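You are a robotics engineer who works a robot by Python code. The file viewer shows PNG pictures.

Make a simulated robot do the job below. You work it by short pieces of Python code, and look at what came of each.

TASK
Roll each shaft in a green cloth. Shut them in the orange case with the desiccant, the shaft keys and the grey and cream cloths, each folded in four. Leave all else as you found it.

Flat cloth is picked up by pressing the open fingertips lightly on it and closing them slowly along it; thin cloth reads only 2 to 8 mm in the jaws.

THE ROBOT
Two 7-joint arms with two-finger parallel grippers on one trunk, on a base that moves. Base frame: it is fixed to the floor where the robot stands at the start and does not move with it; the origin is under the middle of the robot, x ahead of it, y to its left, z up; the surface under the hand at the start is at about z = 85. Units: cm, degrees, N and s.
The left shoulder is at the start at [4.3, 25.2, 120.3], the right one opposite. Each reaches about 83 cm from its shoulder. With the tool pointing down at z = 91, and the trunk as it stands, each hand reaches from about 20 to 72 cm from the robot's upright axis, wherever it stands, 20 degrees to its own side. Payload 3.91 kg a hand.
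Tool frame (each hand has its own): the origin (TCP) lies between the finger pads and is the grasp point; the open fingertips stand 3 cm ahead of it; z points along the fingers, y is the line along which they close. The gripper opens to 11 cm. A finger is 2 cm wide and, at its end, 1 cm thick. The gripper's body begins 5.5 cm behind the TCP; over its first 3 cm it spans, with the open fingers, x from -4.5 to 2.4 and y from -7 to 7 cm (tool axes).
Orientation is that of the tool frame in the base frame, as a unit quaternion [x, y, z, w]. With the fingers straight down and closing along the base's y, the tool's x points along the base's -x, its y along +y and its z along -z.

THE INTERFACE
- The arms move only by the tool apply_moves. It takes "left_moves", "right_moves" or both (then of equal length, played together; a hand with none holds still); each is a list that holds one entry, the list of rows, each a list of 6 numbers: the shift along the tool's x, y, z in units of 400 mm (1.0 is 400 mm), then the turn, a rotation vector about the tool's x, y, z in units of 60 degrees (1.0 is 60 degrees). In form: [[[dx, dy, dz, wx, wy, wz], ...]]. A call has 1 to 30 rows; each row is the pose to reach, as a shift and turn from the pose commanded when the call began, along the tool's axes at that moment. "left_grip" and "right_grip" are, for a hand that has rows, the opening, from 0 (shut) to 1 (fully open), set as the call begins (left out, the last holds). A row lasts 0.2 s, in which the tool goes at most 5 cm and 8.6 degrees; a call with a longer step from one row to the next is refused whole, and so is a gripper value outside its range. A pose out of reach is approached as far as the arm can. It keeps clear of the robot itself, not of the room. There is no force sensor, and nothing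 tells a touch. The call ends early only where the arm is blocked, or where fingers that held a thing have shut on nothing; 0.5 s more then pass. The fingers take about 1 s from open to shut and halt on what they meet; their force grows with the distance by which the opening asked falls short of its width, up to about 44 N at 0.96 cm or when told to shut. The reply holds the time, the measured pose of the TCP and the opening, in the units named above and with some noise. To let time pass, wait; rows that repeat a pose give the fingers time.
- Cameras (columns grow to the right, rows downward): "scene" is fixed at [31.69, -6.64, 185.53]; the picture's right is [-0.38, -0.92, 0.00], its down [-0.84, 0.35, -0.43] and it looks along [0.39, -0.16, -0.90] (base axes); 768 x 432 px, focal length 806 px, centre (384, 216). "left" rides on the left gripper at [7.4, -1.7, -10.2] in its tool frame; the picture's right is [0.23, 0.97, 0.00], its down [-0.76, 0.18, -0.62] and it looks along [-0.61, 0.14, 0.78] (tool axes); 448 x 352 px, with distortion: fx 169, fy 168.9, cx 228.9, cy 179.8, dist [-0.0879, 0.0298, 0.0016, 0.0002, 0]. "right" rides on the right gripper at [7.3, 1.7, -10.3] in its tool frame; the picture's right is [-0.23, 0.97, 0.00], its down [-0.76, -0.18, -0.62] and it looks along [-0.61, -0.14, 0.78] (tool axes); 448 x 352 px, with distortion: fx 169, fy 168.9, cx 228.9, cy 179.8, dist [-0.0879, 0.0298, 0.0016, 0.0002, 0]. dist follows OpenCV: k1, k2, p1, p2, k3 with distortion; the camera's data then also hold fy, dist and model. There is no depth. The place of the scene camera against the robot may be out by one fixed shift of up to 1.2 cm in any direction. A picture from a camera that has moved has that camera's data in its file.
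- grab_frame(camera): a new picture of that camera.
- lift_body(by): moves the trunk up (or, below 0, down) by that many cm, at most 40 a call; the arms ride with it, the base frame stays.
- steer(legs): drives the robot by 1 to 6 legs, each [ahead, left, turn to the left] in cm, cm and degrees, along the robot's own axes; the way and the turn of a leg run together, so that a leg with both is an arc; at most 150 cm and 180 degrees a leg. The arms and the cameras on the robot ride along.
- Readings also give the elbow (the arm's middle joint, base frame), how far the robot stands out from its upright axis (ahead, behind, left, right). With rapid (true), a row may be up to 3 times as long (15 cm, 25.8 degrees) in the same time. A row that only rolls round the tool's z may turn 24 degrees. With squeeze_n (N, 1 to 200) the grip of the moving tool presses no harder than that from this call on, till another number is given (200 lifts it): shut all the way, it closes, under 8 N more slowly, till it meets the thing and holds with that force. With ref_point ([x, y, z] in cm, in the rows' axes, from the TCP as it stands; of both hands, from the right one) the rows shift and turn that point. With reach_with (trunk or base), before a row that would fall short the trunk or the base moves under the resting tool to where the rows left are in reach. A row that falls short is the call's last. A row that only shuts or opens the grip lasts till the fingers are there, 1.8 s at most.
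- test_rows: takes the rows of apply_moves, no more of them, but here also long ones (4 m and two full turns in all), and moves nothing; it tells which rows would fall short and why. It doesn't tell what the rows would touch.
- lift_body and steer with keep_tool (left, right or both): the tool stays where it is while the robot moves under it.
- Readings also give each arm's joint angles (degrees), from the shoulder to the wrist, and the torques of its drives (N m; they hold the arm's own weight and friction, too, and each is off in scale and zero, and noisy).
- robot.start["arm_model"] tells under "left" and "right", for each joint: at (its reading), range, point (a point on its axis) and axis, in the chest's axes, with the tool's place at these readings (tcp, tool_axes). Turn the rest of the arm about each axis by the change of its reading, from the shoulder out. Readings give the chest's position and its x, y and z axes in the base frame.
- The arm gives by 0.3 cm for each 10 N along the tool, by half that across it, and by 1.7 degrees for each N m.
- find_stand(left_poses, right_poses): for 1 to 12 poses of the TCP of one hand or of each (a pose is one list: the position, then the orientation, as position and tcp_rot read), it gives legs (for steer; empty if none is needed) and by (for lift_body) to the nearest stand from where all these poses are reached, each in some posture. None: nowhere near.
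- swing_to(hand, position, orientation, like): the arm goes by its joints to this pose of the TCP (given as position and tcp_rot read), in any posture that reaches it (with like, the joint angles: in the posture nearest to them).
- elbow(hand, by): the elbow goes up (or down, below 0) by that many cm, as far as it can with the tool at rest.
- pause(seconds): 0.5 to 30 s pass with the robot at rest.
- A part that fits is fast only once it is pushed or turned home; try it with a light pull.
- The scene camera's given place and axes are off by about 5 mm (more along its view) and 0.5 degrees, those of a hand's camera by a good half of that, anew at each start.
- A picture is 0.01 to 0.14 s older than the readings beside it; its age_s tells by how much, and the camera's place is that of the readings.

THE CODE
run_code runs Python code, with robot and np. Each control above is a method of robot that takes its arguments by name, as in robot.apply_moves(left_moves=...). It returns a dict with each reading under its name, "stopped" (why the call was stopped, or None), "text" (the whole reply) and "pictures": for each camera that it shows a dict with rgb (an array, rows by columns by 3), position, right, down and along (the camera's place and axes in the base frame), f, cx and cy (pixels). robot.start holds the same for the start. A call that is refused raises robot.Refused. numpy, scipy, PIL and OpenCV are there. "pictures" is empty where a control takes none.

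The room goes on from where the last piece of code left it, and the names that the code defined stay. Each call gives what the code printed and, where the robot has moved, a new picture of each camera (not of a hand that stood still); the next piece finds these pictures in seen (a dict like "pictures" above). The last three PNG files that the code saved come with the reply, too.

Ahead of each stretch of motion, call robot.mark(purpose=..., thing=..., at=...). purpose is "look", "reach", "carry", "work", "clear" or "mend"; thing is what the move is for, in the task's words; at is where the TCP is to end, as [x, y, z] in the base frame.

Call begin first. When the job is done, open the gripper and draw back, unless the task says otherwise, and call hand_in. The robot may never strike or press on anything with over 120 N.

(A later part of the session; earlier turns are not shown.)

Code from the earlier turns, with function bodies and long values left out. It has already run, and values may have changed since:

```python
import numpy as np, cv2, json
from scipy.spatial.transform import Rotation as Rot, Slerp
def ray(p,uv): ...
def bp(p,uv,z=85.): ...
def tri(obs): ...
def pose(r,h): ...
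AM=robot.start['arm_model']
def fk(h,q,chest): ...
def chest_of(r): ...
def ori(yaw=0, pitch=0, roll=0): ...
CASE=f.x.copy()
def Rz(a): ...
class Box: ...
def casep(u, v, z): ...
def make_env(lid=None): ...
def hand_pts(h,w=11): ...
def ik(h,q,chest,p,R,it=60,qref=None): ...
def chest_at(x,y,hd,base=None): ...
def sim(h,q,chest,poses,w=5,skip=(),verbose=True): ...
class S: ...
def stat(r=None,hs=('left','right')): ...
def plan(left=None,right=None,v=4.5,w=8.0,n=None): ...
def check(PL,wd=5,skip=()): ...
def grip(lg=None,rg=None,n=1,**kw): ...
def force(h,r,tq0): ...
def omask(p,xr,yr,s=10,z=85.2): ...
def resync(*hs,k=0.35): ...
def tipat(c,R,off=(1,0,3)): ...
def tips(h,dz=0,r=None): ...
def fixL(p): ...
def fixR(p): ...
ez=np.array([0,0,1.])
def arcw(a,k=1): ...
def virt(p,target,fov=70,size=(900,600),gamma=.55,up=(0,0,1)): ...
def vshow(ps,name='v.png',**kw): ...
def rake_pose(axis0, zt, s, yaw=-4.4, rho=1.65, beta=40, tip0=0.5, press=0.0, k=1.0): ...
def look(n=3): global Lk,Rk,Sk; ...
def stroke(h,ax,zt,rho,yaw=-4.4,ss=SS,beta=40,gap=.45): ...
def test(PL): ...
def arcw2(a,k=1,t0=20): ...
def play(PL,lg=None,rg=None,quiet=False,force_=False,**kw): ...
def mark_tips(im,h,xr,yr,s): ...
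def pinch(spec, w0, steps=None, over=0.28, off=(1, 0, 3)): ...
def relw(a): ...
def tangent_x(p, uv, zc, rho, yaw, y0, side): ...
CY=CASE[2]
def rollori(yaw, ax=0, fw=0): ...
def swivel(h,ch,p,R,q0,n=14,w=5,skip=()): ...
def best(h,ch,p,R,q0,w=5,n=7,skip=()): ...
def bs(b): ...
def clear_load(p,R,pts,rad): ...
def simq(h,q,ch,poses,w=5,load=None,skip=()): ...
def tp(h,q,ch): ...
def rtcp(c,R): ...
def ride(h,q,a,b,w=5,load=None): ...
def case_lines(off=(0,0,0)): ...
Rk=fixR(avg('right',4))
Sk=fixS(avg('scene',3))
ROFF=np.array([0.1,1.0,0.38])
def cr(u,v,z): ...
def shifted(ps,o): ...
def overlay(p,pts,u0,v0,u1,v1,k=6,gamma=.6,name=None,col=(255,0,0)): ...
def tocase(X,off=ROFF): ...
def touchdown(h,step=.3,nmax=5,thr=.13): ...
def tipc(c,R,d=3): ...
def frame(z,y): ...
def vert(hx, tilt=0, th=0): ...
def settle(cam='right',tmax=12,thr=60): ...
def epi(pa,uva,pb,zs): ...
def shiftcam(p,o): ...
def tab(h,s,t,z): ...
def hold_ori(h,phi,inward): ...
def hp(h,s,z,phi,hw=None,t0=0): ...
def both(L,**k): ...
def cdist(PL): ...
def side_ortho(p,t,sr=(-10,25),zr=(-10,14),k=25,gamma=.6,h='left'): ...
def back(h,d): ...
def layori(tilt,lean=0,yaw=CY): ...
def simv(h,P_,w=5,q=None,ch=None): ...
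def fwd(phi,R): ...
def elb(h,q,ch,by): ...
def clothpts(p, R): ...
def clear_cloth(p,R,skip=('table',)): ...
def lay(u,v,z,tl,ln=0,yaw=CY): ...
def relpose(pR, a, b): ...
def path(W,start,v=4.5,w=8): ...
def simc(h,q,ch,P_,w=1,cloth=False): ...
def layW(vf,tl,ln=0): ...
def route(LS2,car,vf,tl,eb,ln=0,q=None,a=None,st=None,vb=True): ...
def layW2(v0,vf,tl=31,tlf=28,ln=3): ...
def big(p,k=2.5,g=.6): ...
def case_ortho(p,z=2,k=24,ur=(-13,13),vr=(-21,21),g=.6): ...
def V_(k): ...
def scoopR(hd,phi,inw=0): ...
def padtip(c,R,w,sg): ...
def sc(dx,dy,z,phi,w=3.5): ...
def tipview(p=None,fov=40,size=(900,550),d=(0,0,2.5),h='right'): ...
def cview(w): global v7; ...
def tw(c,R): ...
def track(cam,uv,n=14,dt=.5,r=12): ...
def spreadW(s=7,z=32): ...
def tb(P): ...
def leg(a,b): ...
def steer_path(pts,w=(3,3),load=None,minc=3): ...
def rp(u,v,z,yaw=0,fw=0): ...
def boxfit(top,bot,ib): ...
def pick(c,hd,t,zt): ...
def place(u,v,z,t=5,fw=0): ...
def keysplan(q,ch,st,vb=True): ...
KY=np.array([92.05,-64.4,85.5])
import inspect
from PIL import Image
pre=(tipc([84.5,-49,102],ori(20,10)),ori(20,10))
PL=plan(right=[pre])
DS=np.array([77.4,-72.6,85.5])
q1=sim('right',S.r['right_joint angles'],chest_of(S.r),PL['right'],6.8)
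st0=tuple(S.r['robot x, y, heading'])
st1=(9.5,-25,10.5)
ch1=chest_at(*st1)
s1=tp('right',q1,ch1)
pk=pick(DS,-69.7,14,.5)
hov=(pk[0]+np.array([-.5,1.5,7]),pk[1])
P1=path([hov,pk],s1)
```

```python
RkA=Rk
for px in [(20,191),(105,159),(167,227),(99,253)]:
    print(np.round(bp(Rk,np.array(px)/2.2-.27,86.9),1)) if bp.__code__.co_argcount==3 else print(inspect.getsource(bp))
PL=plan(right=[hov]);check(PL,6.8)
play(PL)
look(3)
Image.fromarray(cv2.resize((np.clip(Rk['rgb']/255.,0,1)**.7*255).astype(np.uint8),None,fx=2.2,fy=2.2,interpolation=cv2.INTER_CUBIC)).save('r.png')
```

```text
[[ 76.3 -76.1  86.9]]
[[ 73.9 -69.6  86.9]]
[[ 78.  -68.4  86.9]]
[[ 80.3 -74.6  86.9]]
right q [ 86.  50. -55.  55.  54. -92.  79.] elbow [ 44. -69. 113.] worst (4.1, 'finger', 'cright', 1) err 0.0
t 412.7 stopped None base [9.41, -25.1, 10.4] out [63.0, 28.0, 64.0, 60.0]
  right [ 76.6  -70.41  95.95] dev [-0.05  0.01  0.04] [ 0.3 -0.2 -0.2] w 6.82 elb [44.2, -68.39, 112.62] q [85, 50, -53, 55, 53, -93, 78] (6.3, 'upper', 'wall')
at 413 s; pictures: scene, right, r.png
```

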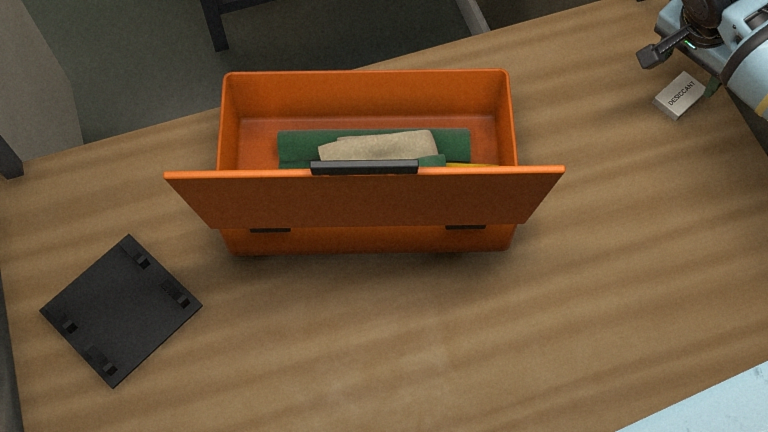

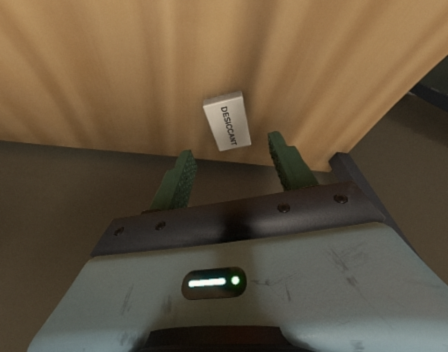

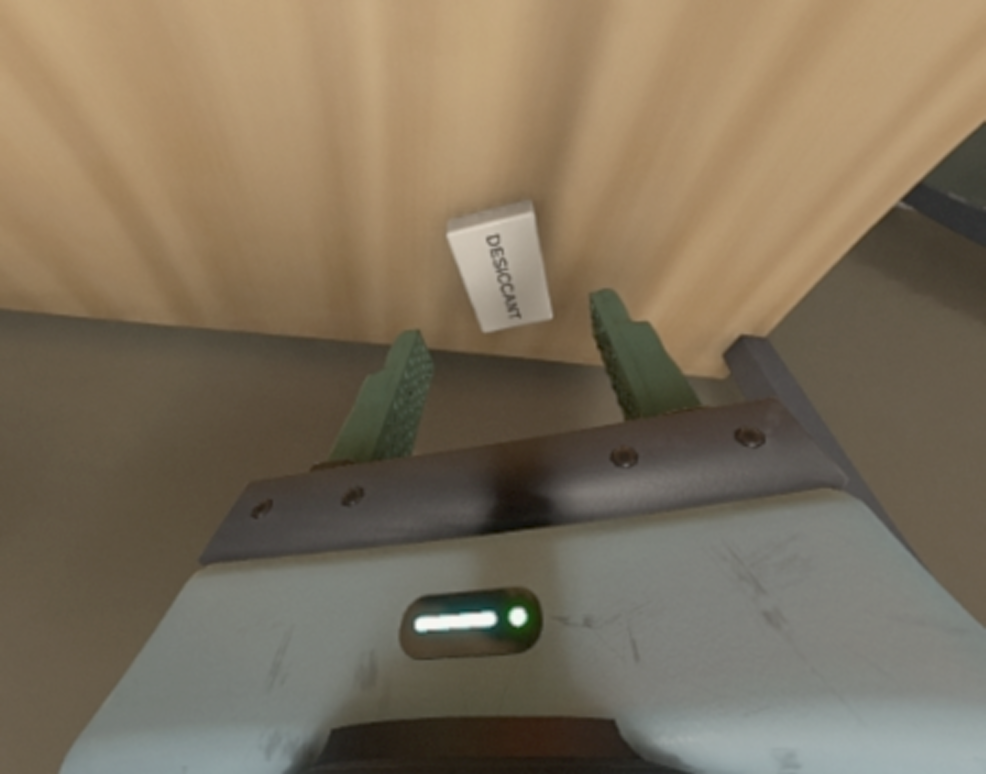

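```python
c2=[(483,332),(447,233),(534,210),(552,318)]
c1=[(20,191),(105,159),(167,227),(99,253)]
f=lambda px: np.array(px)/2.2-.27
C=[]
for a,b in zip(c1,c2):
    try: print(tri([RkA,Rk],[f(a),f(b)]))
    except Exception as e: print(e)
    C.append(bp(Rk,f(b),86.9)[0])
C=np.array(C);print(C.round(2),C.mean(0))
d=(C[0]-C[1]+C[3]-C[2])/2;print(np.degrees(np.arctan2(d[1],d[0])),np.linalg.norm(d),np.linalg.norm(C[1]-C[2]))
```

```text
tri() takes 1 positional argument but 2 were given
tri() takes 1 positional argument but 2 were given
tri() takes 1 positional argument but 2 were given
tri() takes 1 positional argument but 2 were given
[[ 76.44 -76.67  86.9 ]
 [ 74.12 -70.28  86.9 ]
 [ 78.19 -68.72  86.9 ]
 [ 80.55 -75.2   86.9 ]] [ 77.33 -72.72  86.9 ]
-70.0244647737314 6.845848552799551 4.360062780759305
at 413 s; pictures: none, as the robot has not moved
```

```python
for a,b in zip(c1,c2): print(tri([(RkA,f(a)),(Rk,f(b))]))
DS=np.array([77.33,-72.7,85.5])
pk=pick(DS,-70,14,.55)
PL=plan(right=[pk],v=3);check(PL,6.8)
play(PL)
look(2)
Image.fromarray(cv2.resize((np.clip(Rk['rgb']/255.,0,1)**.7*255).astype(np.uint8),None,fx=2.2,fy=2.2,interpolation=cv2.INTER_CUBIC)).save('r.png')
```

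```text
(array([ 76.6 , -77.34,  85.97]), [array([-2. , -0.5]), array([ 0.6, -0.9])])
(array([ 74.17, -70.83,  85.65]), [array([-1.5, -0.7]), array([ 0.8, -0.9])])
(array([ 78.35, -69.04,  86.17]), [array([-0.1, -0.1]), array([ 0.1, -0.1])])
(array([ 81.2 , -76.63,  85.08]), [array([-0.6, -0.2]), array([ 0.4, -0.3])])
right q [ 82.  46. -54.  44.  52. -83.  74.] elbow [ 45. -67. 110.] worst (6.8, 'upper', 'wall', 0) err 0.0
t 413.8 stopped None base [9.4, -25.1, 10.4] out [63.0, 28.0, 64.0, 62.0]
  right [ 77.05 -71.98  89.04] dev [-0.03  0.04  0.08] [ 0.2 -0.1  0.4] w 6.82 elb [44.72, -66.61, 110.2] q [81, 46, -53, 44, 52, -83, 74] (6.9, 'body', 'wall')
at 414 s; pictures: scene, right, r.png
```

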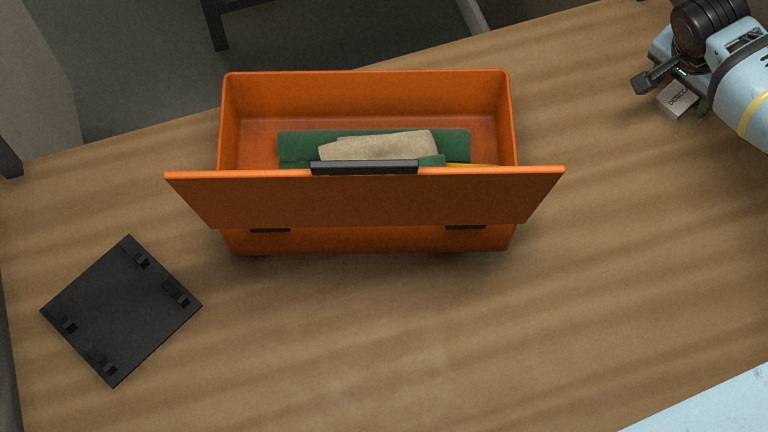

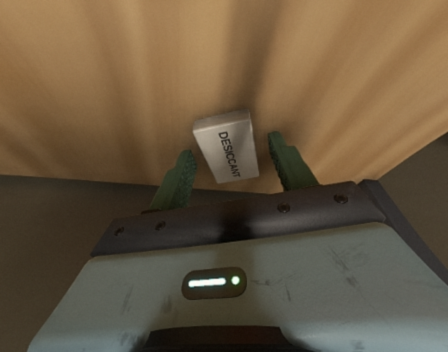

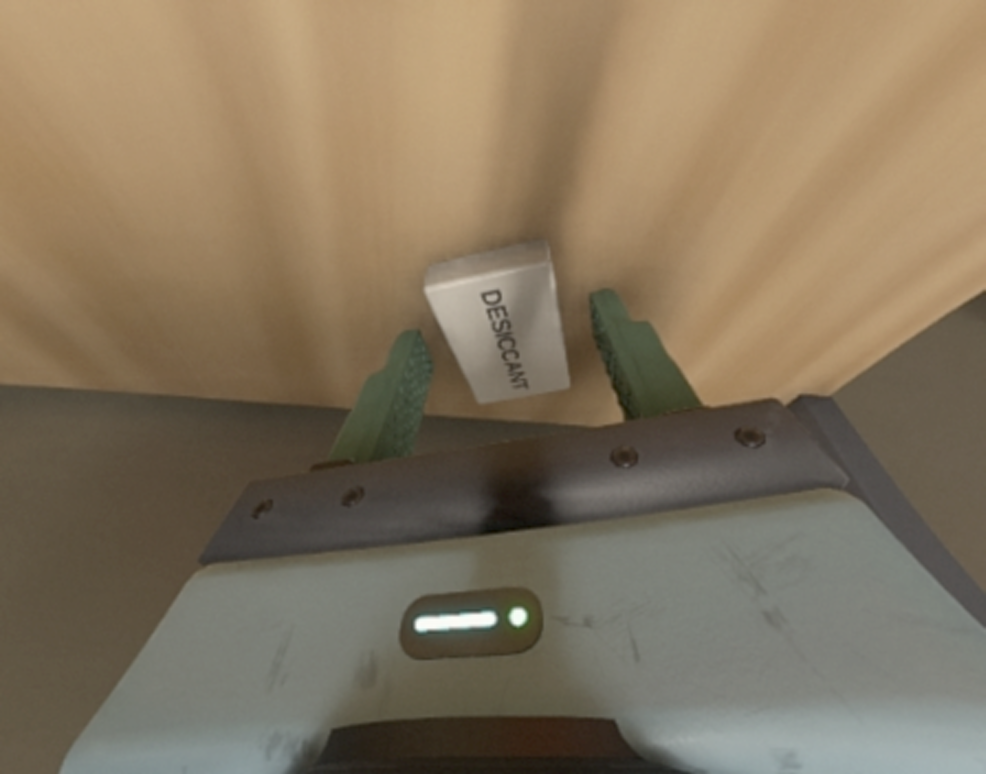

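```python
c3=[(478,404),(424,286),(551,262),(570,388)]
for z in (86.9,86.6,86.3):
    C3=np.array([bp(Rk,f(b),z)[0] for b in c3]);print(z,C3.mean(0).round(2),np.linalg.norm(C3[1]-C3[2]).round(2),np.linalg.norm(C3[0]-C3[3]).round(2),np.linalg.norm(C3[0]-C3[1]).round(2))
p,R=pose(S.r,'right');print(p+R.apply([0,0,3]))
```

```text
86.9 [ 77.3  -72.66  86.9 ] 4.25 4.36 6.85
86.6 [ 77.36 -72.95  86.6 ] 4.37 4.48 7.04
86.3 [ 77.42 -73.24  86.3 ] 4.49 4.61 7.24
[ 77.31 -72.65  86.13]
at 414 s; pictures: none, as the robot has not moved
```

```python
grip(rg=0,squeeze_n=8)
print(S.r.get('right_opening'),[k for k in S.r if 'open' in k])
W=[(pk[0]+np.array([0,2,8]),pk[1]),(tipc(DS+np.array([1.5,17,15.5]),ori(0,8)),ori(0,8)),place(-1,-14.4,15.5,6)]
P2=path(W,S.cmd['right'])
q2=simv('right',P2+path([place(-1,-14,3.6,6)],W[-1],v=3),4.4)
```

```text
t 416.0 stopped None base [9.41, -25.1, 10.4] out [63.0, 28.0, 64.0, 62.0]
  right [ 77.07 -71.98  89.03] dev [-0.01  0.04  0.07] [-0.2 -0.1 -0.1] w 4.38 elb [44.79, -66.49, 110.28] q [81, 45, -53, 44, 51, -83, 74] (7.1, 'body', 'wall')
None []
0 [ 77. -71.  93.] [84, 47, -53, 50, 52, -89, 76] 0.0 (7.3, 'upper', 'wall') 61
1 [ 77. -70.  97.] [87, 48, -52, 54, 52, -94, 77] 0.0 (7.0, 'upper', 'wall') 60
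2 [ 77. -68.  98.] [87, 48, -53, 56, 53, -95, 72] 0.0 (6.9, 'upper', 'wall') 59
3 [ 77. -67.  99.] [87, 48, -53, 59, 55, -95, 66] 0.0 (6.9, 'upper', 'wall') 59
4 [ 78. -65.  99.] [88, 48, -53, 60, 56, -95, 61] 0.0 (7.0, 'upper', 'wall') 58
5 [ 78. -64. 100.] [89, 48, -53, 62, 58, -96, 55] 0.0 (7.3, 'upper', 'wall') 58
6 [ 78. -62. 101.] [90, 47, -54, 62, 59, -96, 48] 0.0 (7.6, 'upper', 'wall') 58
7 [ 78. -60. 102.] [91, 46, -54, 63, 60, -97, 42] 0.0 (8.1, 'upper', 'wall') 58
8 [ 78. -59. 102.] [92, 45, -54, 63, 62, -97, 36] 0.0 (8.6, 'upper', 'wall') 58
9 [ 78. -57. 103.] [93, 44, -55, 63, 63, -98, 29] 0.0 (8.7, 'finger', 'cright') 58
10 [ 78. -56. 104.] [94, 43, -55, 62, 65, -99, 23] 0.0 (7.8, 'finger', 'cright') 58
11 [ 78. -54. 104.] [94, 42, -55, 63, 66, -99, 18] 0.0 (6.7, 'finger', 'cright') 58
12 [ 78. -52. 104.] [94, 41, -56, 65, 67, -99, 12] 0.0 (5.7, 'finger', 'cright') 57
13 [ 77. -50. 104.] [94, 40, -56, 66, 68, -99, 7] 0.0 (5.1, 'finger', 'cright') 57
14 [ 77. -48. 104.] [95, 38, -57, 66, 69, -99, 1] 0.0 (4.9, 'finger', 'cright') 57
15 [ 77. -46. 104.] [95, 37, -58, 67, 70, -100, -4] 0.0 (4.7, 'finger', 'cright') 57
16 [ 76. -44. 104.] [95, 35, -58, 67, 71, -100, -10] 0.0 (4.8, 'finger', 'cright') 57
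17 [ 76. -43. 104.] [96, 34, -59, 66, 71, -100, -16] 0.0 (4.7, 'finger', 'cright') 57
18 [ 76. -41. 104.] [96, 32, -60, 66, 72, -100, -22] 0.0 (5.2, 'finger', 'cright') 57
19 [ 75. -39. 104.] [97, 30, -61, 65, 73, -101, -28] 0.0 (4.1, 'fore', 'lid') 57
20 [ 75. -39. 101.] [94, 30, -61, 65, 72, -98, -28] 0.0 (3.6, 'fore', 'lid') 57
21 [ 76. -39.  98.] [92, 29, -62, 64, 71, -95, -29] 0.0 (3.1, 'fore', 'lid') 57
22 [ 76. -38.  95.] [89, 29, -63, 63, 70, -92, -29] 0.0 (2.5, 'finger', 'rollB') 58
23 [ 76. -38.  92.] [87, 28, -63, 61, 69, -89, -30] 0.0 (1.0, 'finger', 'rollB') 58
at 416 s; pictures: scene, right
```

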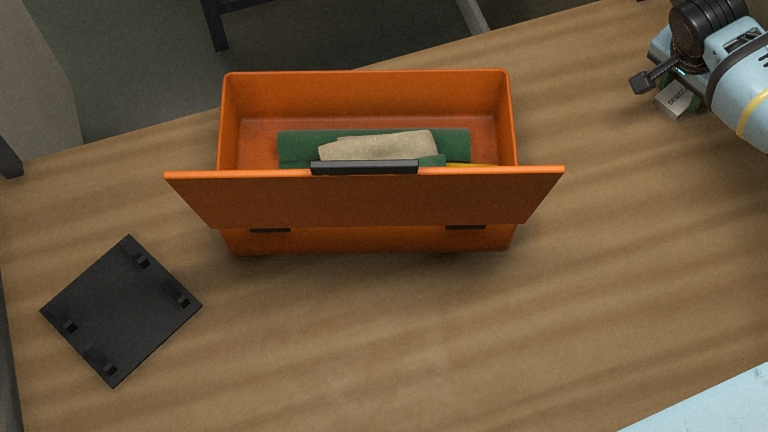

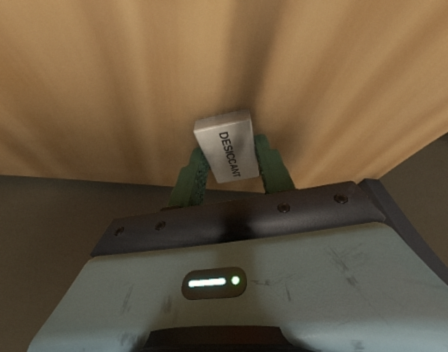

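```python
robot.mark(purpose='carry',thing='desiccant',at=[float(x) for x in place(-1,-14,3.9,7)[0]])
W=[(pk[0]+np.array([0,2,8]),pk[1]),(tipc(DS+np.array([1.5,17,15.8]),ori(0,8)),ori(0,8)),place(-1,-14.4,15.5,7),place(-1,-14.1,12.5,7)]
PL=plan(right=W);check(PL,4.4)
play(PL)
look(3)
Rk2=dict(Rk);Rk2['position']=np.array(Rk['position'])-ROFF
Image.fromarray(np.vstack([case_ortho(Rk2,z=3,k=20,vr=(-21,10)),case_ortho(Rk2,z=13.2,k=20,vr=(-21,10))])).save('o.png')
Image.fromarray(cv2.resize((np.clip(Rk['rgb']/255.,0,1)**.7*255).astype(np.uint8),None,fx=2.2,fy=2.2,interpolation=cv2.INTER_CUBIC)).save('r.png')
```

```text
right q [ 94.  30. -61.  65.  72. -97. -28.] elbow [ 50. -58. 114.] worst (3.7, 'fore', 'lid', 19) err 0.0
t 420.5 stopped None base [9.41, -25.1, 10.4] out [68.0, 28.0, 64.0, 47.0]
  right [ 75.54 -38.42 100.9 ] dev [-0.    0.06 -0.06] [-0.1  0.1  0.1] w 4.38 elb [49.8, -57.7, 113.91] q [94, 30, -61, 65, 72, -97, -28] (3.7, 'fore', 'lid')
at 420 s; pictures: scene, right, o.png, r.png
```

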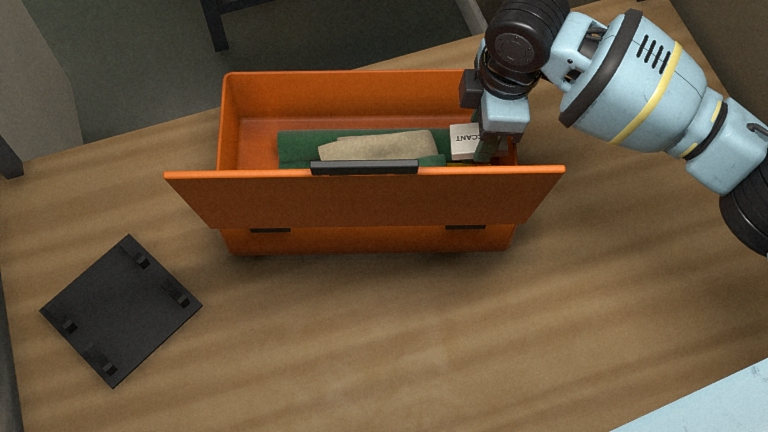

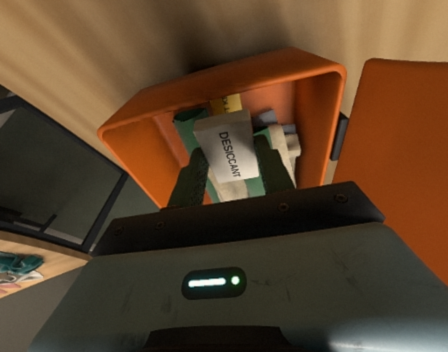

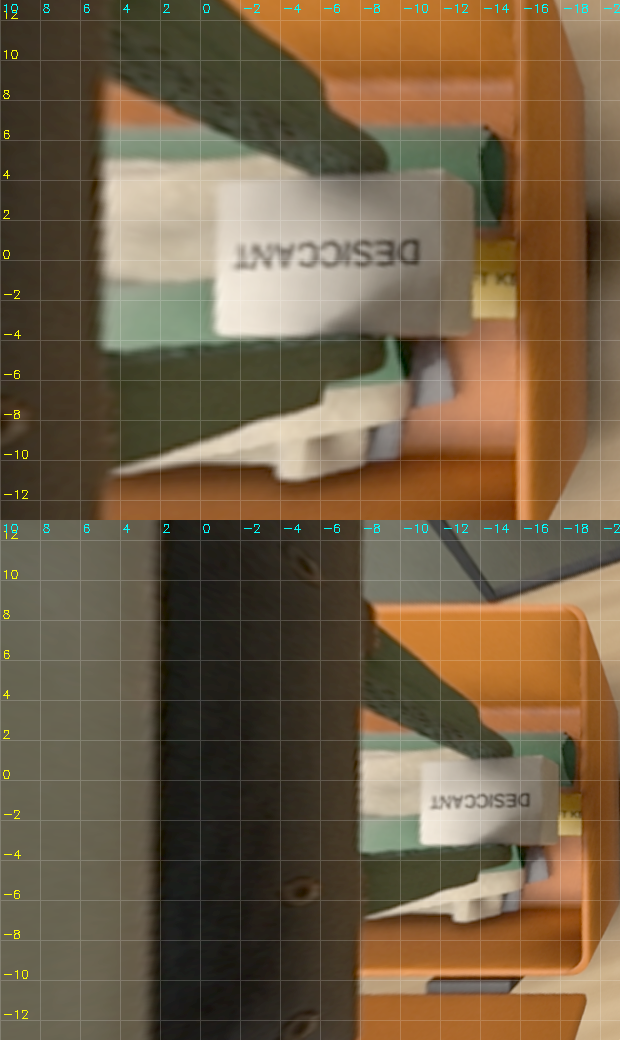

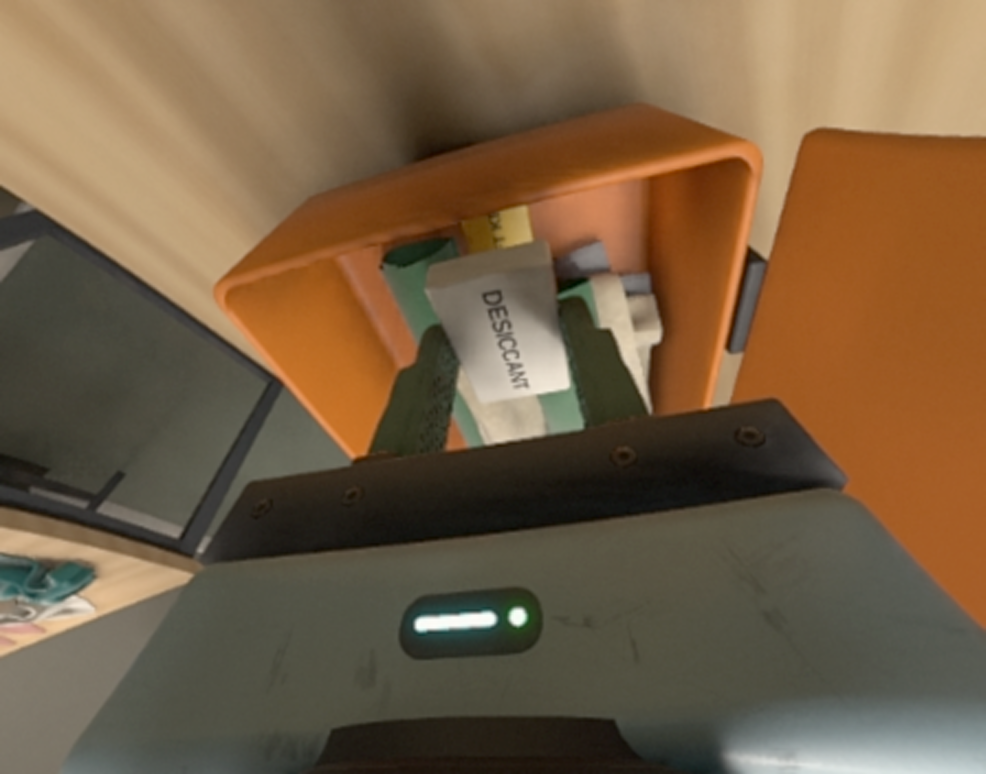

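```python
PL=plan(right=[place(-1,-14.15,4.35,7)],v=2.8);check(PL,4.4)
play(PL)
tq0=np.array(S.r['right_joint torques']);dv0=pose(S.r,'right')[0][2]-S.cmd['right'][0][2]
for k in range(3):
    p,R=S.cmd['right'];r=play({'right':[(p-ez*.35,R)]},quiet=True)
    dv=pose(r,'right')[0][2]-S.cmd['right'][0][2]
    tip=pose(r,'right')[0]+pose(r,'right')[1].apply([0,0,3]);F=force('right',r,tq0)
    print(k,round(dv-dv0,2),np.round(tocase(tip),2),F)
    if dv-dv0>.1 or F[2]<-2: break
stat(hs=['right'])
```

```text
right q [ 87.  29. -63.  63.  69. -89. -30.] elbow [ 49. -58. 110.] worst (1.0, 'finger', 'rollB', 2) err 0.0
t 421.5 stopped None base [9.41, -25.1, 10.4] out [68.0, 28.0, 64.0, 47.0]
  right [ 75.47 -38.5   92.81] dev [-0.05  0.03  0.  ] [-0.   0.2  0.1] w 4.38 elb [48.99, -57.7, 110.49] q [88, 30, -64, 63, 70, -88, -30] (1.0, 'finger', 'rollB')
0 0.12 [ -1.04 -14.13   4.12] [ 1.08  0.87 -3.46]
t 422.0 stopped None base [9.41, -25.1, 10.4] out [68.0, 28.0, 64.0, 47.0]
  right [ 75.5  -38.49  92.58] dev [-0.02  0.04  0.12] [0.  0.1 0.1] w 4.38 elb [48.91, -57.6, 110.42] q [88, 29, -64, 63, 70, -88, -30] (1.0, 'finger', 'rollB')
at 422 s; pictures: scene, right
```

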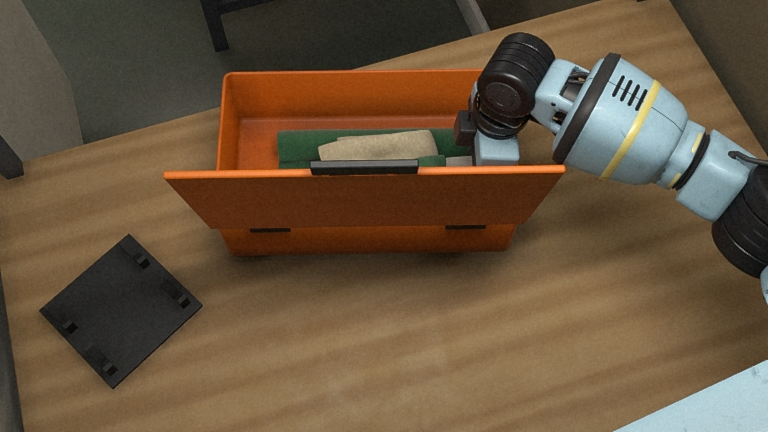

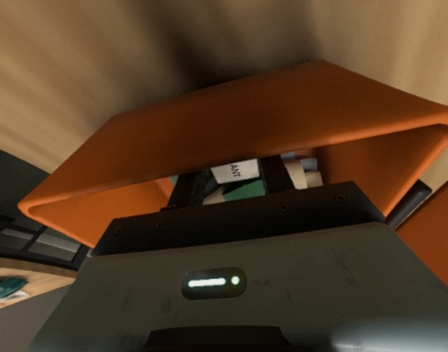

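```python
up2=place(0,-15.5,16,7)
robot.mark(purpose='clear',thing='desiccant',at=[float(x) for x in up2[0]])
grip(rg=5.5)
PL=plan(right=[place(-1,-14.2,8,7),up2],v=3.5);check(PL,5.5)
play(PL)
look(4)
Rk2=dict(Rk);Rk2['position']=np.array(Rk['position'])-ROFF
Image.fromarray(case_ortho(Rk2,z=5,k=24)).save('o.png')
Image.fromarray(cv2.resize((np.clip(Rk['rgb'][30:230,110:350]/255.,0,1)**.7*255).astype(np.uint8),None,fx=4.5,fy=4.5,interpolation=cv2.INTER_CUBIC)).save('r.png')
```

```text
t 422.9 stopped None base [9.41, -25.1, 10.4] out [68.0, 28.0, 64.0, 47.0]
  right [ 75.49 -38.49  92.46] dev [-0.03  0.04  0.  ] [0.  0.1 0.1] w 5.5 elb [48.92, -57.68, 110.3] q [88, 29, -64, 63, 70, -88, -30] (0.5, 'finger', 'rollB')
right q [  98.   31.  -61.   64.   74. -100.  -30.] elbow [ 50. -59. 116.] worst (2.7, 'finger', 'rollB', 0) err 0.0
t 424.1 stopped None base [9.4, -25.1, 10.4] out [68.0, 28.0, 64.0, 48.0]
  right [ 75.94 -40.05 104.47] dev [-0.02  0.1   0.01] [0.  0.1 0.1] w 5.5 elb [49.91, -58.5, 115.99] q [98, 31, -62, 64, 75, -100, -30] (5.4, 'fore', 'lid')
at 424 s; pictures: scene, right, o.png, r.png
```

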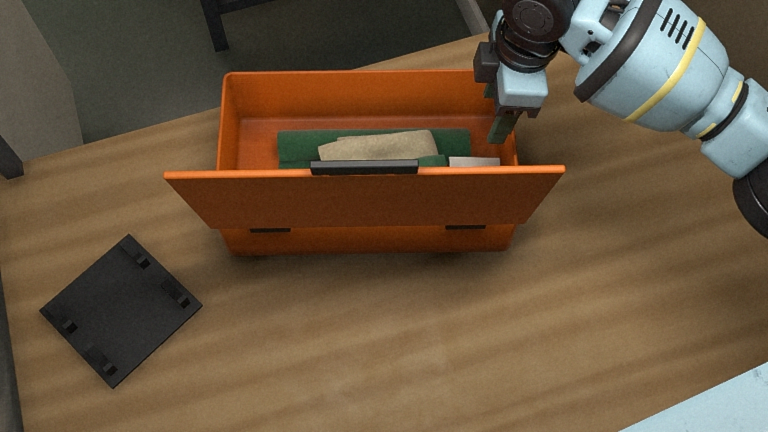

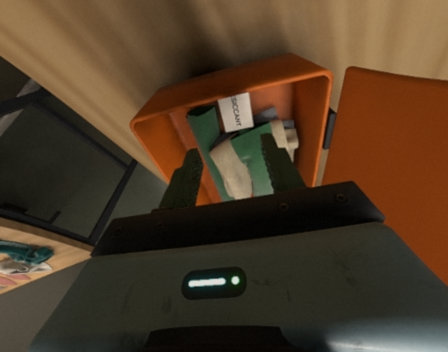

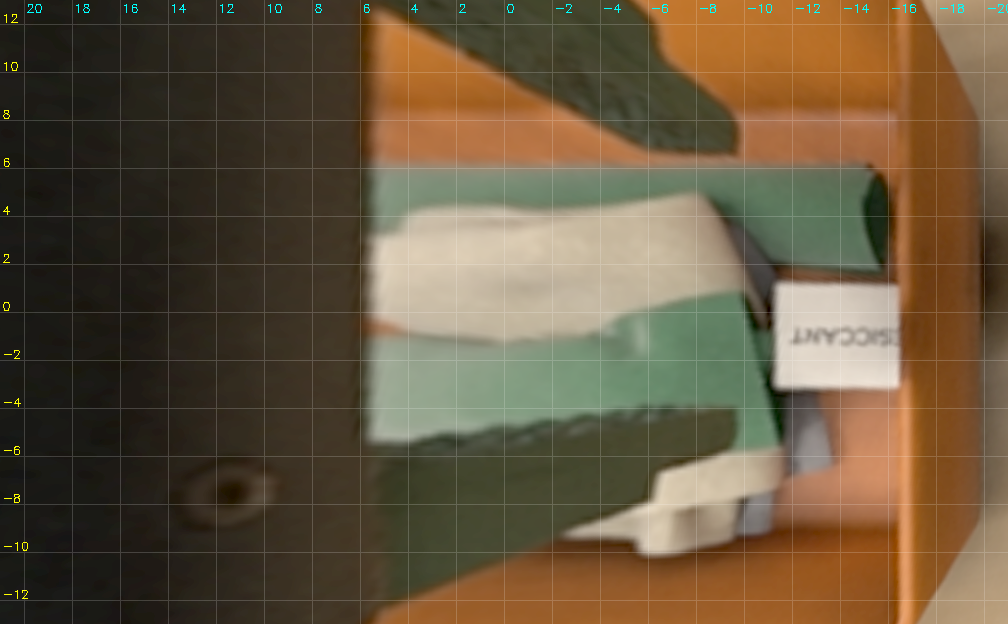

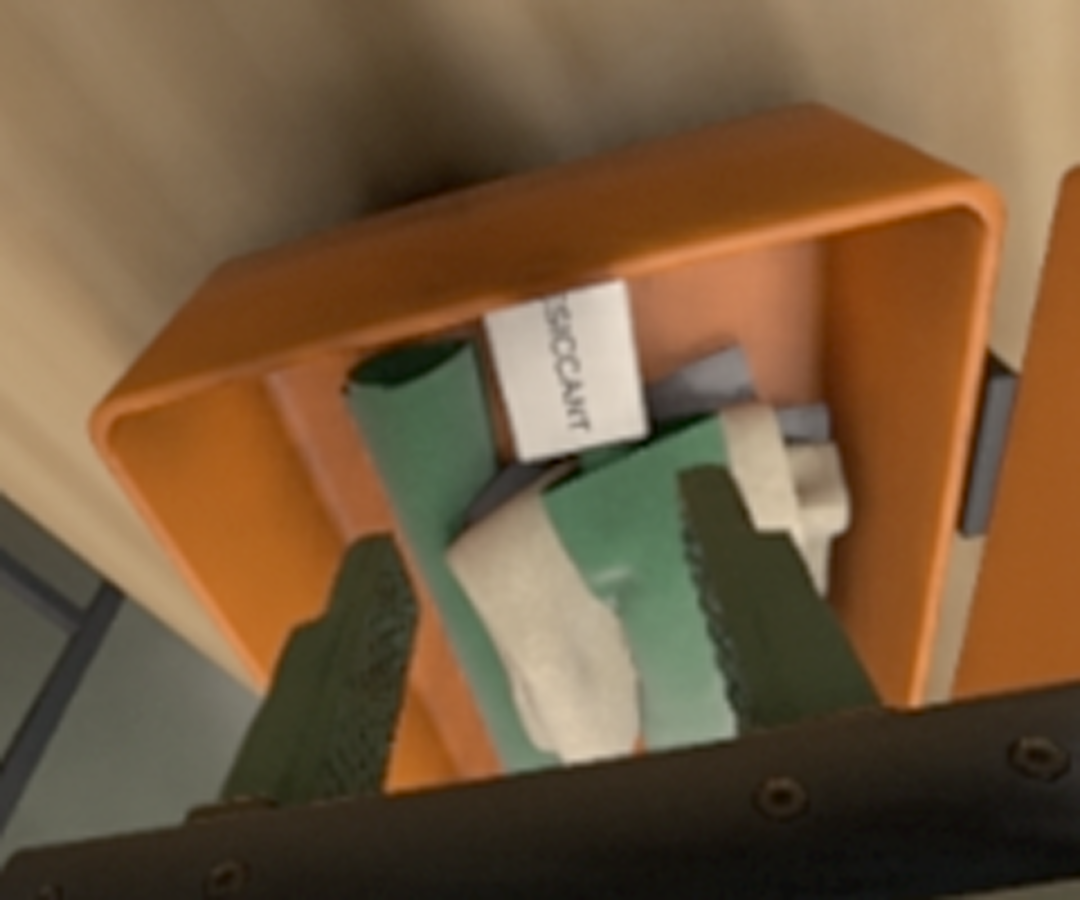

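```python
RA2=dict(RkA);RA2['position']=np.array(RkA['position'])-ROFF
Image.fromarray(case_ortho(RA2,z=6,k=26)).save('o.png')
Image.fromarray(cv2.resize((np.clip(RkA['rgb'][30:200,235:420]/255.,0,1)**.8*255).astype(np.uint8),None,fx=5.5,fy=5.5,interpolation=cv2.INTER_CUBIC)).save('r.png')
Image.fromarray(cv2.resize((np.clip(Sk['rgb'][55:265,150:580]/255.,0,1)**.7*255).astype(np.uint8),None,fx=3,fy=3,interpolation=cv2.INTER_CUBIC)).save('s.png')
print(CASE)
```

```text
[ 81.66 -26.38 -21.45  38.09  22.13  11.04 102.58   0.18]
at 424 s; pictures: o.png, r.png, s.png
```

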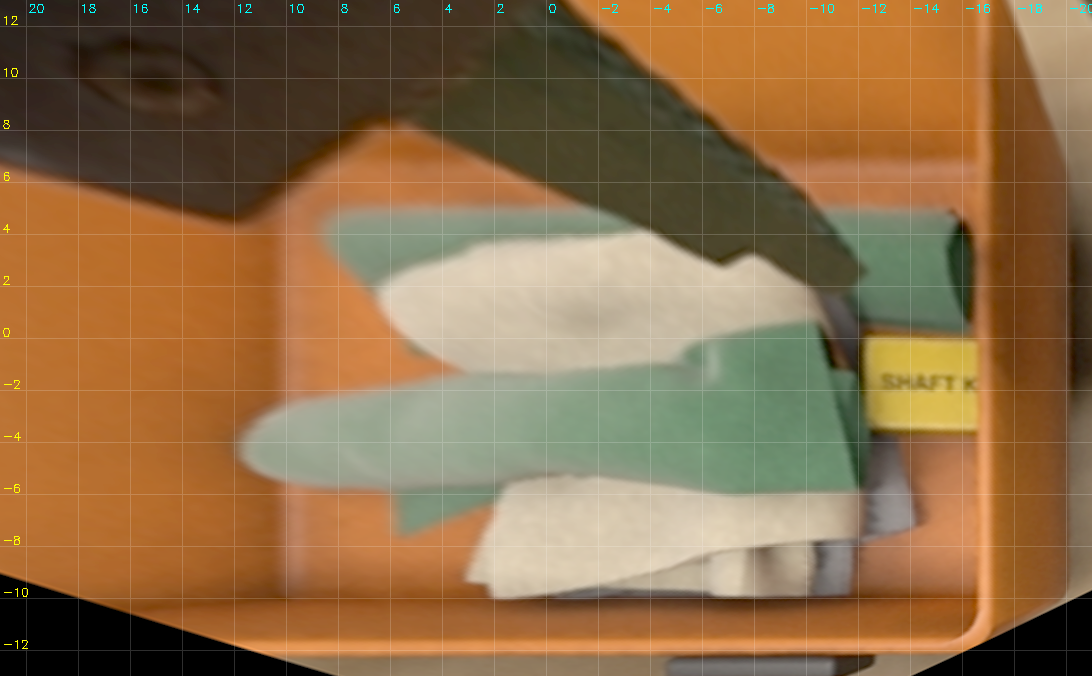

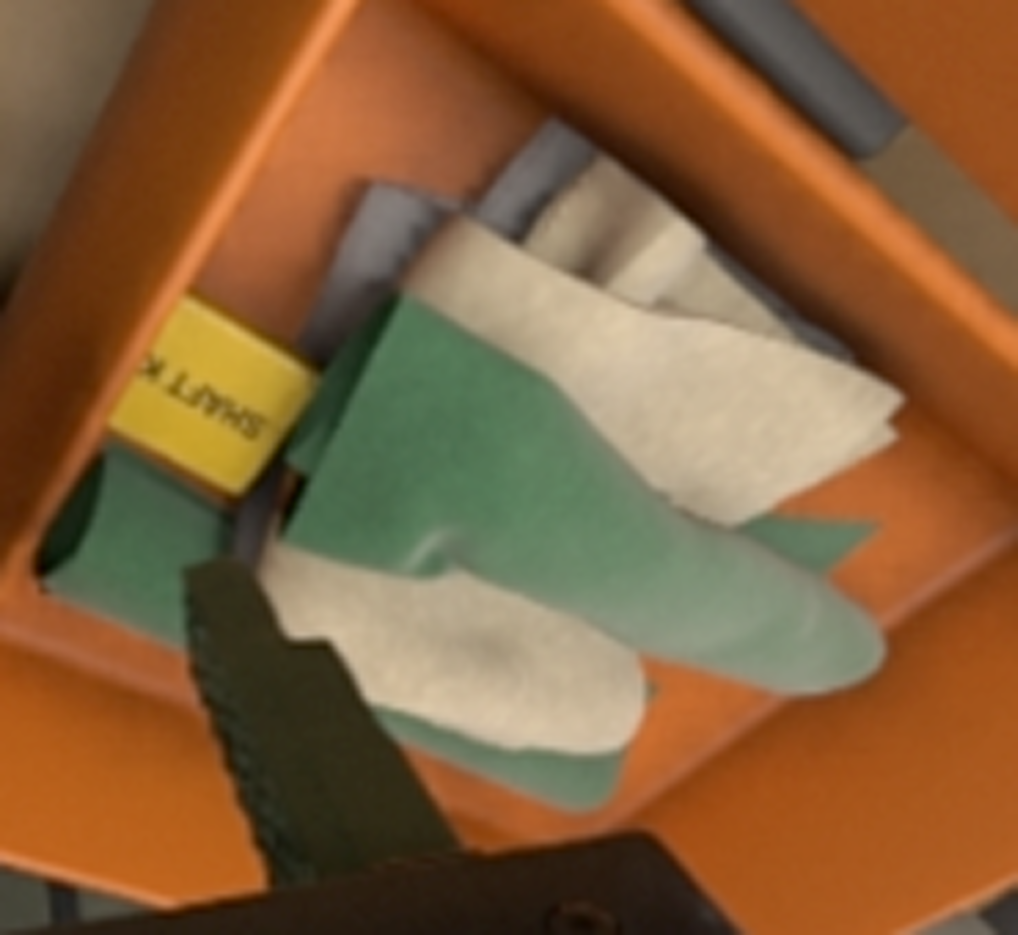

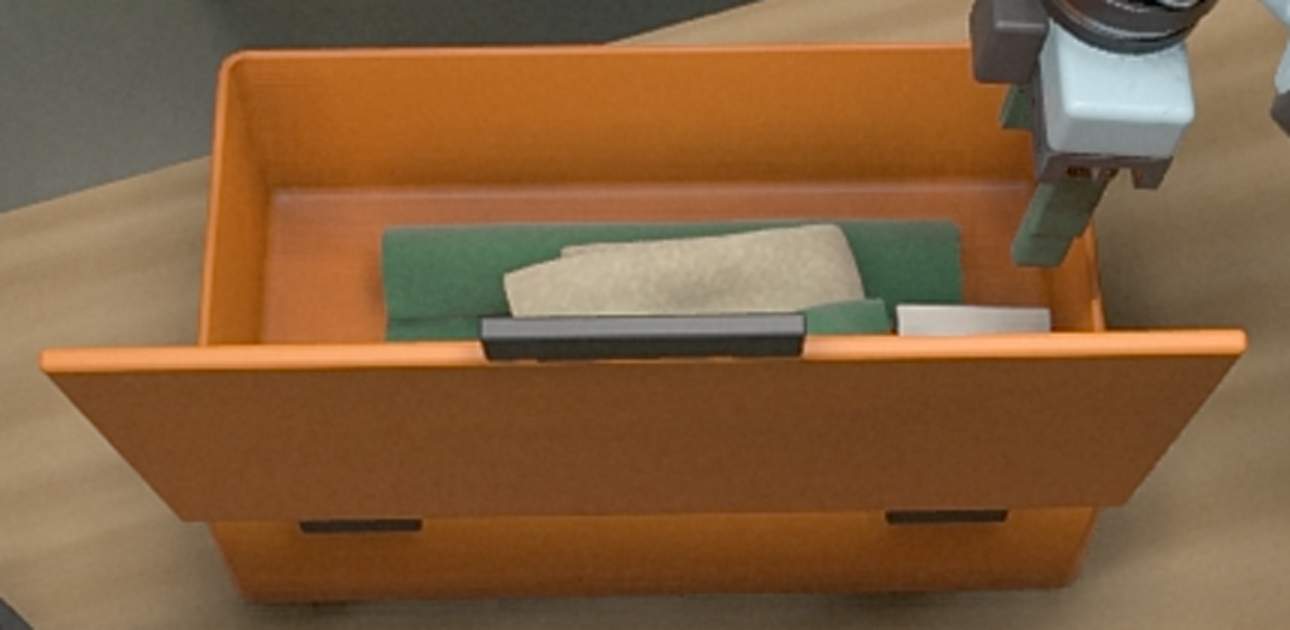

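```python
print(np.array(AM['right']['range']))
print(S.r.keys())
```

```text
[[ -66.  170.]
 [ -23.  147.]
 [-147.  147.]
 [   2.  144.]
 [-164.  164.]
 [-115.  115.]
 [-172.  172.]]
dict_keys(['stopped', 'text', 'time', 'left_position', 'left_tcp_rot', 'left_grip_width', 'left_joint angles', 'left_joint torques', 'left_elbow', 'right_position', 'right_tcp_rot', 'right_grip_width', 'right_joint angles', 'right_joint torques', 'right_elbow', "right joints allow a turn about the tool's z of", 'trunk travel left (down, up)', 'robot x, y, heading', 'stands out', 'chest position', 'chest axes', 'pictures'])
at 424 s; pictures: none, as the robot has not moved
```

```python
def onplane(p,uv,axis,val,off):
    o=tocase(p['position'],off);d=Rz(-CY).apply(ray(p,uv)[0]);t=(val-o[axis])/d[axis];return (o+t*d).round(2)
sub=Rk['rgb'][40:200,290:448]
Image.fromarray(cv2.resize((np.clip(sub/255.,0,1)**.6*255).astype(np.uint8),None,fx=6,fy=6,interpolation=cv2.INTER_CUBIC)).save('r.png')
print(tocase(Rk['position']))
z0=np.zeros(3)
print('scene lid lower outer corner',onplane(Sk,(525.7,223.3),1,-19.25,z0),'top',onplane(Sk,(565,166.5),1,-19.25,z0),onplane(Sk,(164,172.5),1,19.25,z0),onplane(Sk,(211,228.5),1,19.25,z0))
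print('hand',[onplane(Rk,(347,68),1,v,ROFF) for v in (-19,-19.25)],[onplane(Rk,(347,68),2,z,ROFF) for z in (11,11.5,12)])
print('rim',[onplane(Rk,(333,74),2,z,ROFF) for z in (11,)])
```

```text
[ -1.63 -24.22  28.5 ]
scene lid lower outer corner [-12.2  -19.25  11.27] top [-16.08 -19.25  32.66] [-15.69  19.25  32.08] [-11.72  19.25  10.27]
hand [array([-11.32, -19.  ,  12.38]), array([-10.85, -19.25,  13.15])] [array([-12.15, -18.55,  11.  ]), array([-11.84, -18.72,  11.5 ]), array([-11.54, -18.88,  12.  ])]
rim [array([-10.92, -18.3 ,  11.  ])]
at 424 s; pictures: r.png
```

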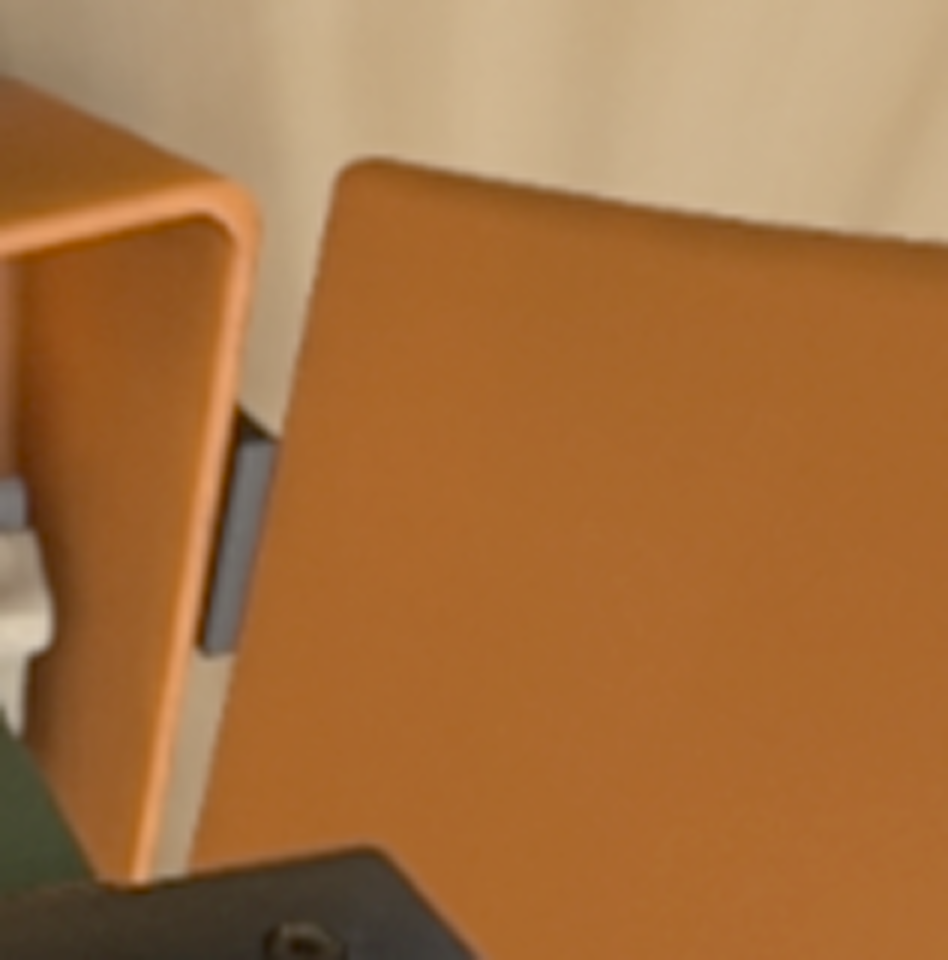

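```python
HU,HZ=-11.55,11.05
Rc=Rz(CY)
def lax(th):
    t=np.radians(th);return Rc.apply([np.cos(t),0,np.sin(t)]),Rc.apply([0,1,0]),Rc.apply([-np.sin(t),0,np.cos(t)])
def lidpose(th,r=19,v=-17,al=35,side=1,dn=0,bk=0,tilt=0):
    er,ev,en=lax(th);a=np.radians(al);z=np.cos(a)*ev+np.sin(a)*er
    R=frame(z,side*en)
    if tilt: R=Rot.from_rotvec(np.radians(tilt)*np.cross(z,-en))*R
    tip=cr(HU,v,HZ)+r*er+(.35+dn)*en-bk*R.apply([0,0,1])
    return (tipc(tip,R),R)
def env_lid(th):
    E=[b for b in make_env() if b.name not in('lid','tab')]
    Rl=Rc*Rot.from_euler('y',-th,degrees=True);hp=casep(HU,0,HZ)
    return E+[Box('lid',hp+Rl.apply([.5+11.1,0,.35]),Rl,[11.1,19.2,.35]),Box('tab',hp+Rl.apply([.5+22.2+1.2,0,.35]),Rl,[1.3,5.2,.35])]
def clear2(h,q,chest,w,E,fing=('lid',)):
    t,R,pts,_=fk(h,q,chest); S_,E_,W_=pts[1],pts[3],pts[5]
    hp,hr,hn=hand_pts(h,w); P=[t+hp@R.T];r=list(hr);n=list(hn)
    for a,b,r0,r1,nm in((S_,E_,7,7.3,'upper'),(E_,W_,7.3,5.7,'fore')):
        u=np.linspace(0,1,9); P.append(a+np.outer(u,b-a)); r+=list(r0+(r1-r0)*u); n+=[nm]*9
    P=np.vstack(P)-(ROFF if h=='right' else 0);r=np.array(r);best=(1e9,)
    for B in E:
        d=B.d(P)-r
        if B.name in fing: d=np.where(np.array(n)=='finger',99,d)
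        i=d.argmin()
        if d[i]<best[0]: best=(round(float(d[i]),1),n[i],B.name)
    return best
rg_=np.array(AM['right']['range'])
def runp(q,ch,P,E,w,fing=(),verbose=False):
    worst=(99,);jm=99;ee=0;dq=0
    for i,(p,R) in enumerate(P):
        qn,ep,er=ik('right',q,ch,p,R);dq=max(dq,np.abs(qn-q).max());q=qn
        c=clear2('right',q,ch,w,E[i] if isinstance(E[0],list) else E,fing);ee=max(ee,ep+er/5);jm=min(jm,(q-rg_[:,0]).min(),(rg_[:,1]-q).min())
        if c[0]<worst[0]: worst=c+(i,)
        if verbose:
            pts=fk('right',q,ch)[2];print(i,p.round(0),q.round(0).astype(int).tolist(),round(ep+er/5,1),c,pts[3].round(0),round(np.linalg.norm(pts[5]-pts[1])))
    return q,worst,round(jm),round(ee,1),round(dq)
TH0=101.5
q0=np.array(S.r['right_joint angles'],float);ch=chest_of(S.r)
E0=env_lid(TH0)
ths=np.linspace(TH0,7,13);Es=[env_lid(t) for t in ths]
allf=('lid','cright','cfar')
for side in(1,-1):
  for al in(0,15,25,35,45):
    a0=lidpose(TH0,al=al,side=side,bk=6)
    R0=S.cmd['right'][1];mid=(tipc(cr(-6,-28,22),Slerp([0,1],Rot.from_quat([R0.as_quat(),a0[1].as_quat()]))(.5)),Slerp([0,1],Rot.from_quat([R0.as_quat(),a0[1].as_quat()]))(.5))
    P=path([mid,a0],S.cmd['right'])
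    r1=runp(q0,ch,P,E0,3)
    r2=runp(r1[0],ch,[lidpose(t,al=al,side=side) for t in ths],Es,3,allf)
    print(side,al,len(P),'cam·er %.1f'%(a0[1].apply([1,0,0])@lax(TH0)[0]),r1[0].round(),r1[1:],'|',r2[0].round(),r2[1:])
```

```text
1 0 11 cam·er -1.0 [ 15.  80.   0. 124. 164. -25. -95.] ((-8.5, 'upper', 'wall', 9), 0, np.float64(0.0), 18) | [ 76.  42. -58.  42. 164. -63. -21.] ((-5.5, 'upper', 'wall', 0), 0, np.float64(0.0), 38)
1 15 13 cam·er -1.0 [  19.   61.   -3.  118.  163.  -35. -105.] ((-7.7, 'upper', 'wall', 8), 1, np.float64(0.0), 12) | [ 61.  48. -46.  66. 164. -36. -22.] ((-2.1, 'upper', 'wall', 0), 0, np.float64(0.0), 17)
1 25 14 cam·er -0.9 [  21.   48.   -3.  112.  160.  -44. -108.] ((-7.2, 'upper', 'wall', 8), 4, np.float64(0.0), 14) | [ 53.  47. -38.  76. 164. -21. -25.] ((2.1, 'upper', 'wall', 1), 0, np.float64(0.0), 11)
1 35 15 cam·er -0.8 [  24.   36.   -2.  105.  159.  -53. -111.] ((-6.7, 'upper', 'wall', 7), 5, np.float64(0.0), 13) | [ 46.  44. -30.  84. 164.  -7. -30.] ((1.0, 'upper', 'table', 0), 0, np.float64(0.0), 9)
1 45 17 cam·er -0.7 [  27.   27.   -2.   98.  160.  -62. -115.] ((-6.4, 'upper', 'wall', 8), 4, np.float64(0.0), 12) | [ 41.  36. -22.  89. 164.   4. -39.] ((-1.4, 'upper', 'table', 0), 0, np.float64(0.0), 9)
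-1 0 22 cam·er 1.0 [ 15.  80.   0. 124. 164. -25.  85.] ((-8.2, 'upper', 'wall', 21), 0, np.float64(0.0), 12) | [ 76.  42. -58.  42. 164. -63. 159.] ((-5.5, 'upper', 'wall', 0), 0, np.float64(0.0), 38)
-1 15 22 cam·er 1.0 [ 19.  61.  -3. 118. 164. -35.  74.] ((-4.5, 'upper', 'wall', 21), 0, np.float64(0.0), 11) | [ 61.  48. -46.  66. 164. -36. 158.] ((-2.2, 'upper', 'wall', 0), 0, np.float64(0.0), 17)
-1 25 22 cam·er 0.9 [ 21.  50.  -5. 112. 164. -43.  69.] ((-0.6, 'upper', 'wall', 20), 0, np.float64(0.0), 12) | [ 53.  47. -38.  76. 164. -21. 155.] ((1.5, 'upper', 'wall', 0), 0, np.float64(0.0), 11)
-1 35 22 cam·er 0.8 [ 24.  39.  -5. 105. 164. -52.  65.] ((1.8, 'upper', 'table', 21), 0, np.float64(1.8), 33) | [ 46.  44. -30.  84. 164.  -7. 150.] ((1.9, 'upper', 'table', 0), 0, np.float64(0.0), 9)
-1 45 22 cam·er 0.7 [ 27.  29.  -5.  98. 164. -61.  63.] ((-1.0, 'upper', 'table', 21), 0, np.float64(3.7), 39) | [ 41.  36. -22.  89. 164.   4. 141.] ((-1.0, 'upper', 'table', 3), 0, np.float64(0.0), 9)
at 424 s; pictures: none, as the robot has not moved
```

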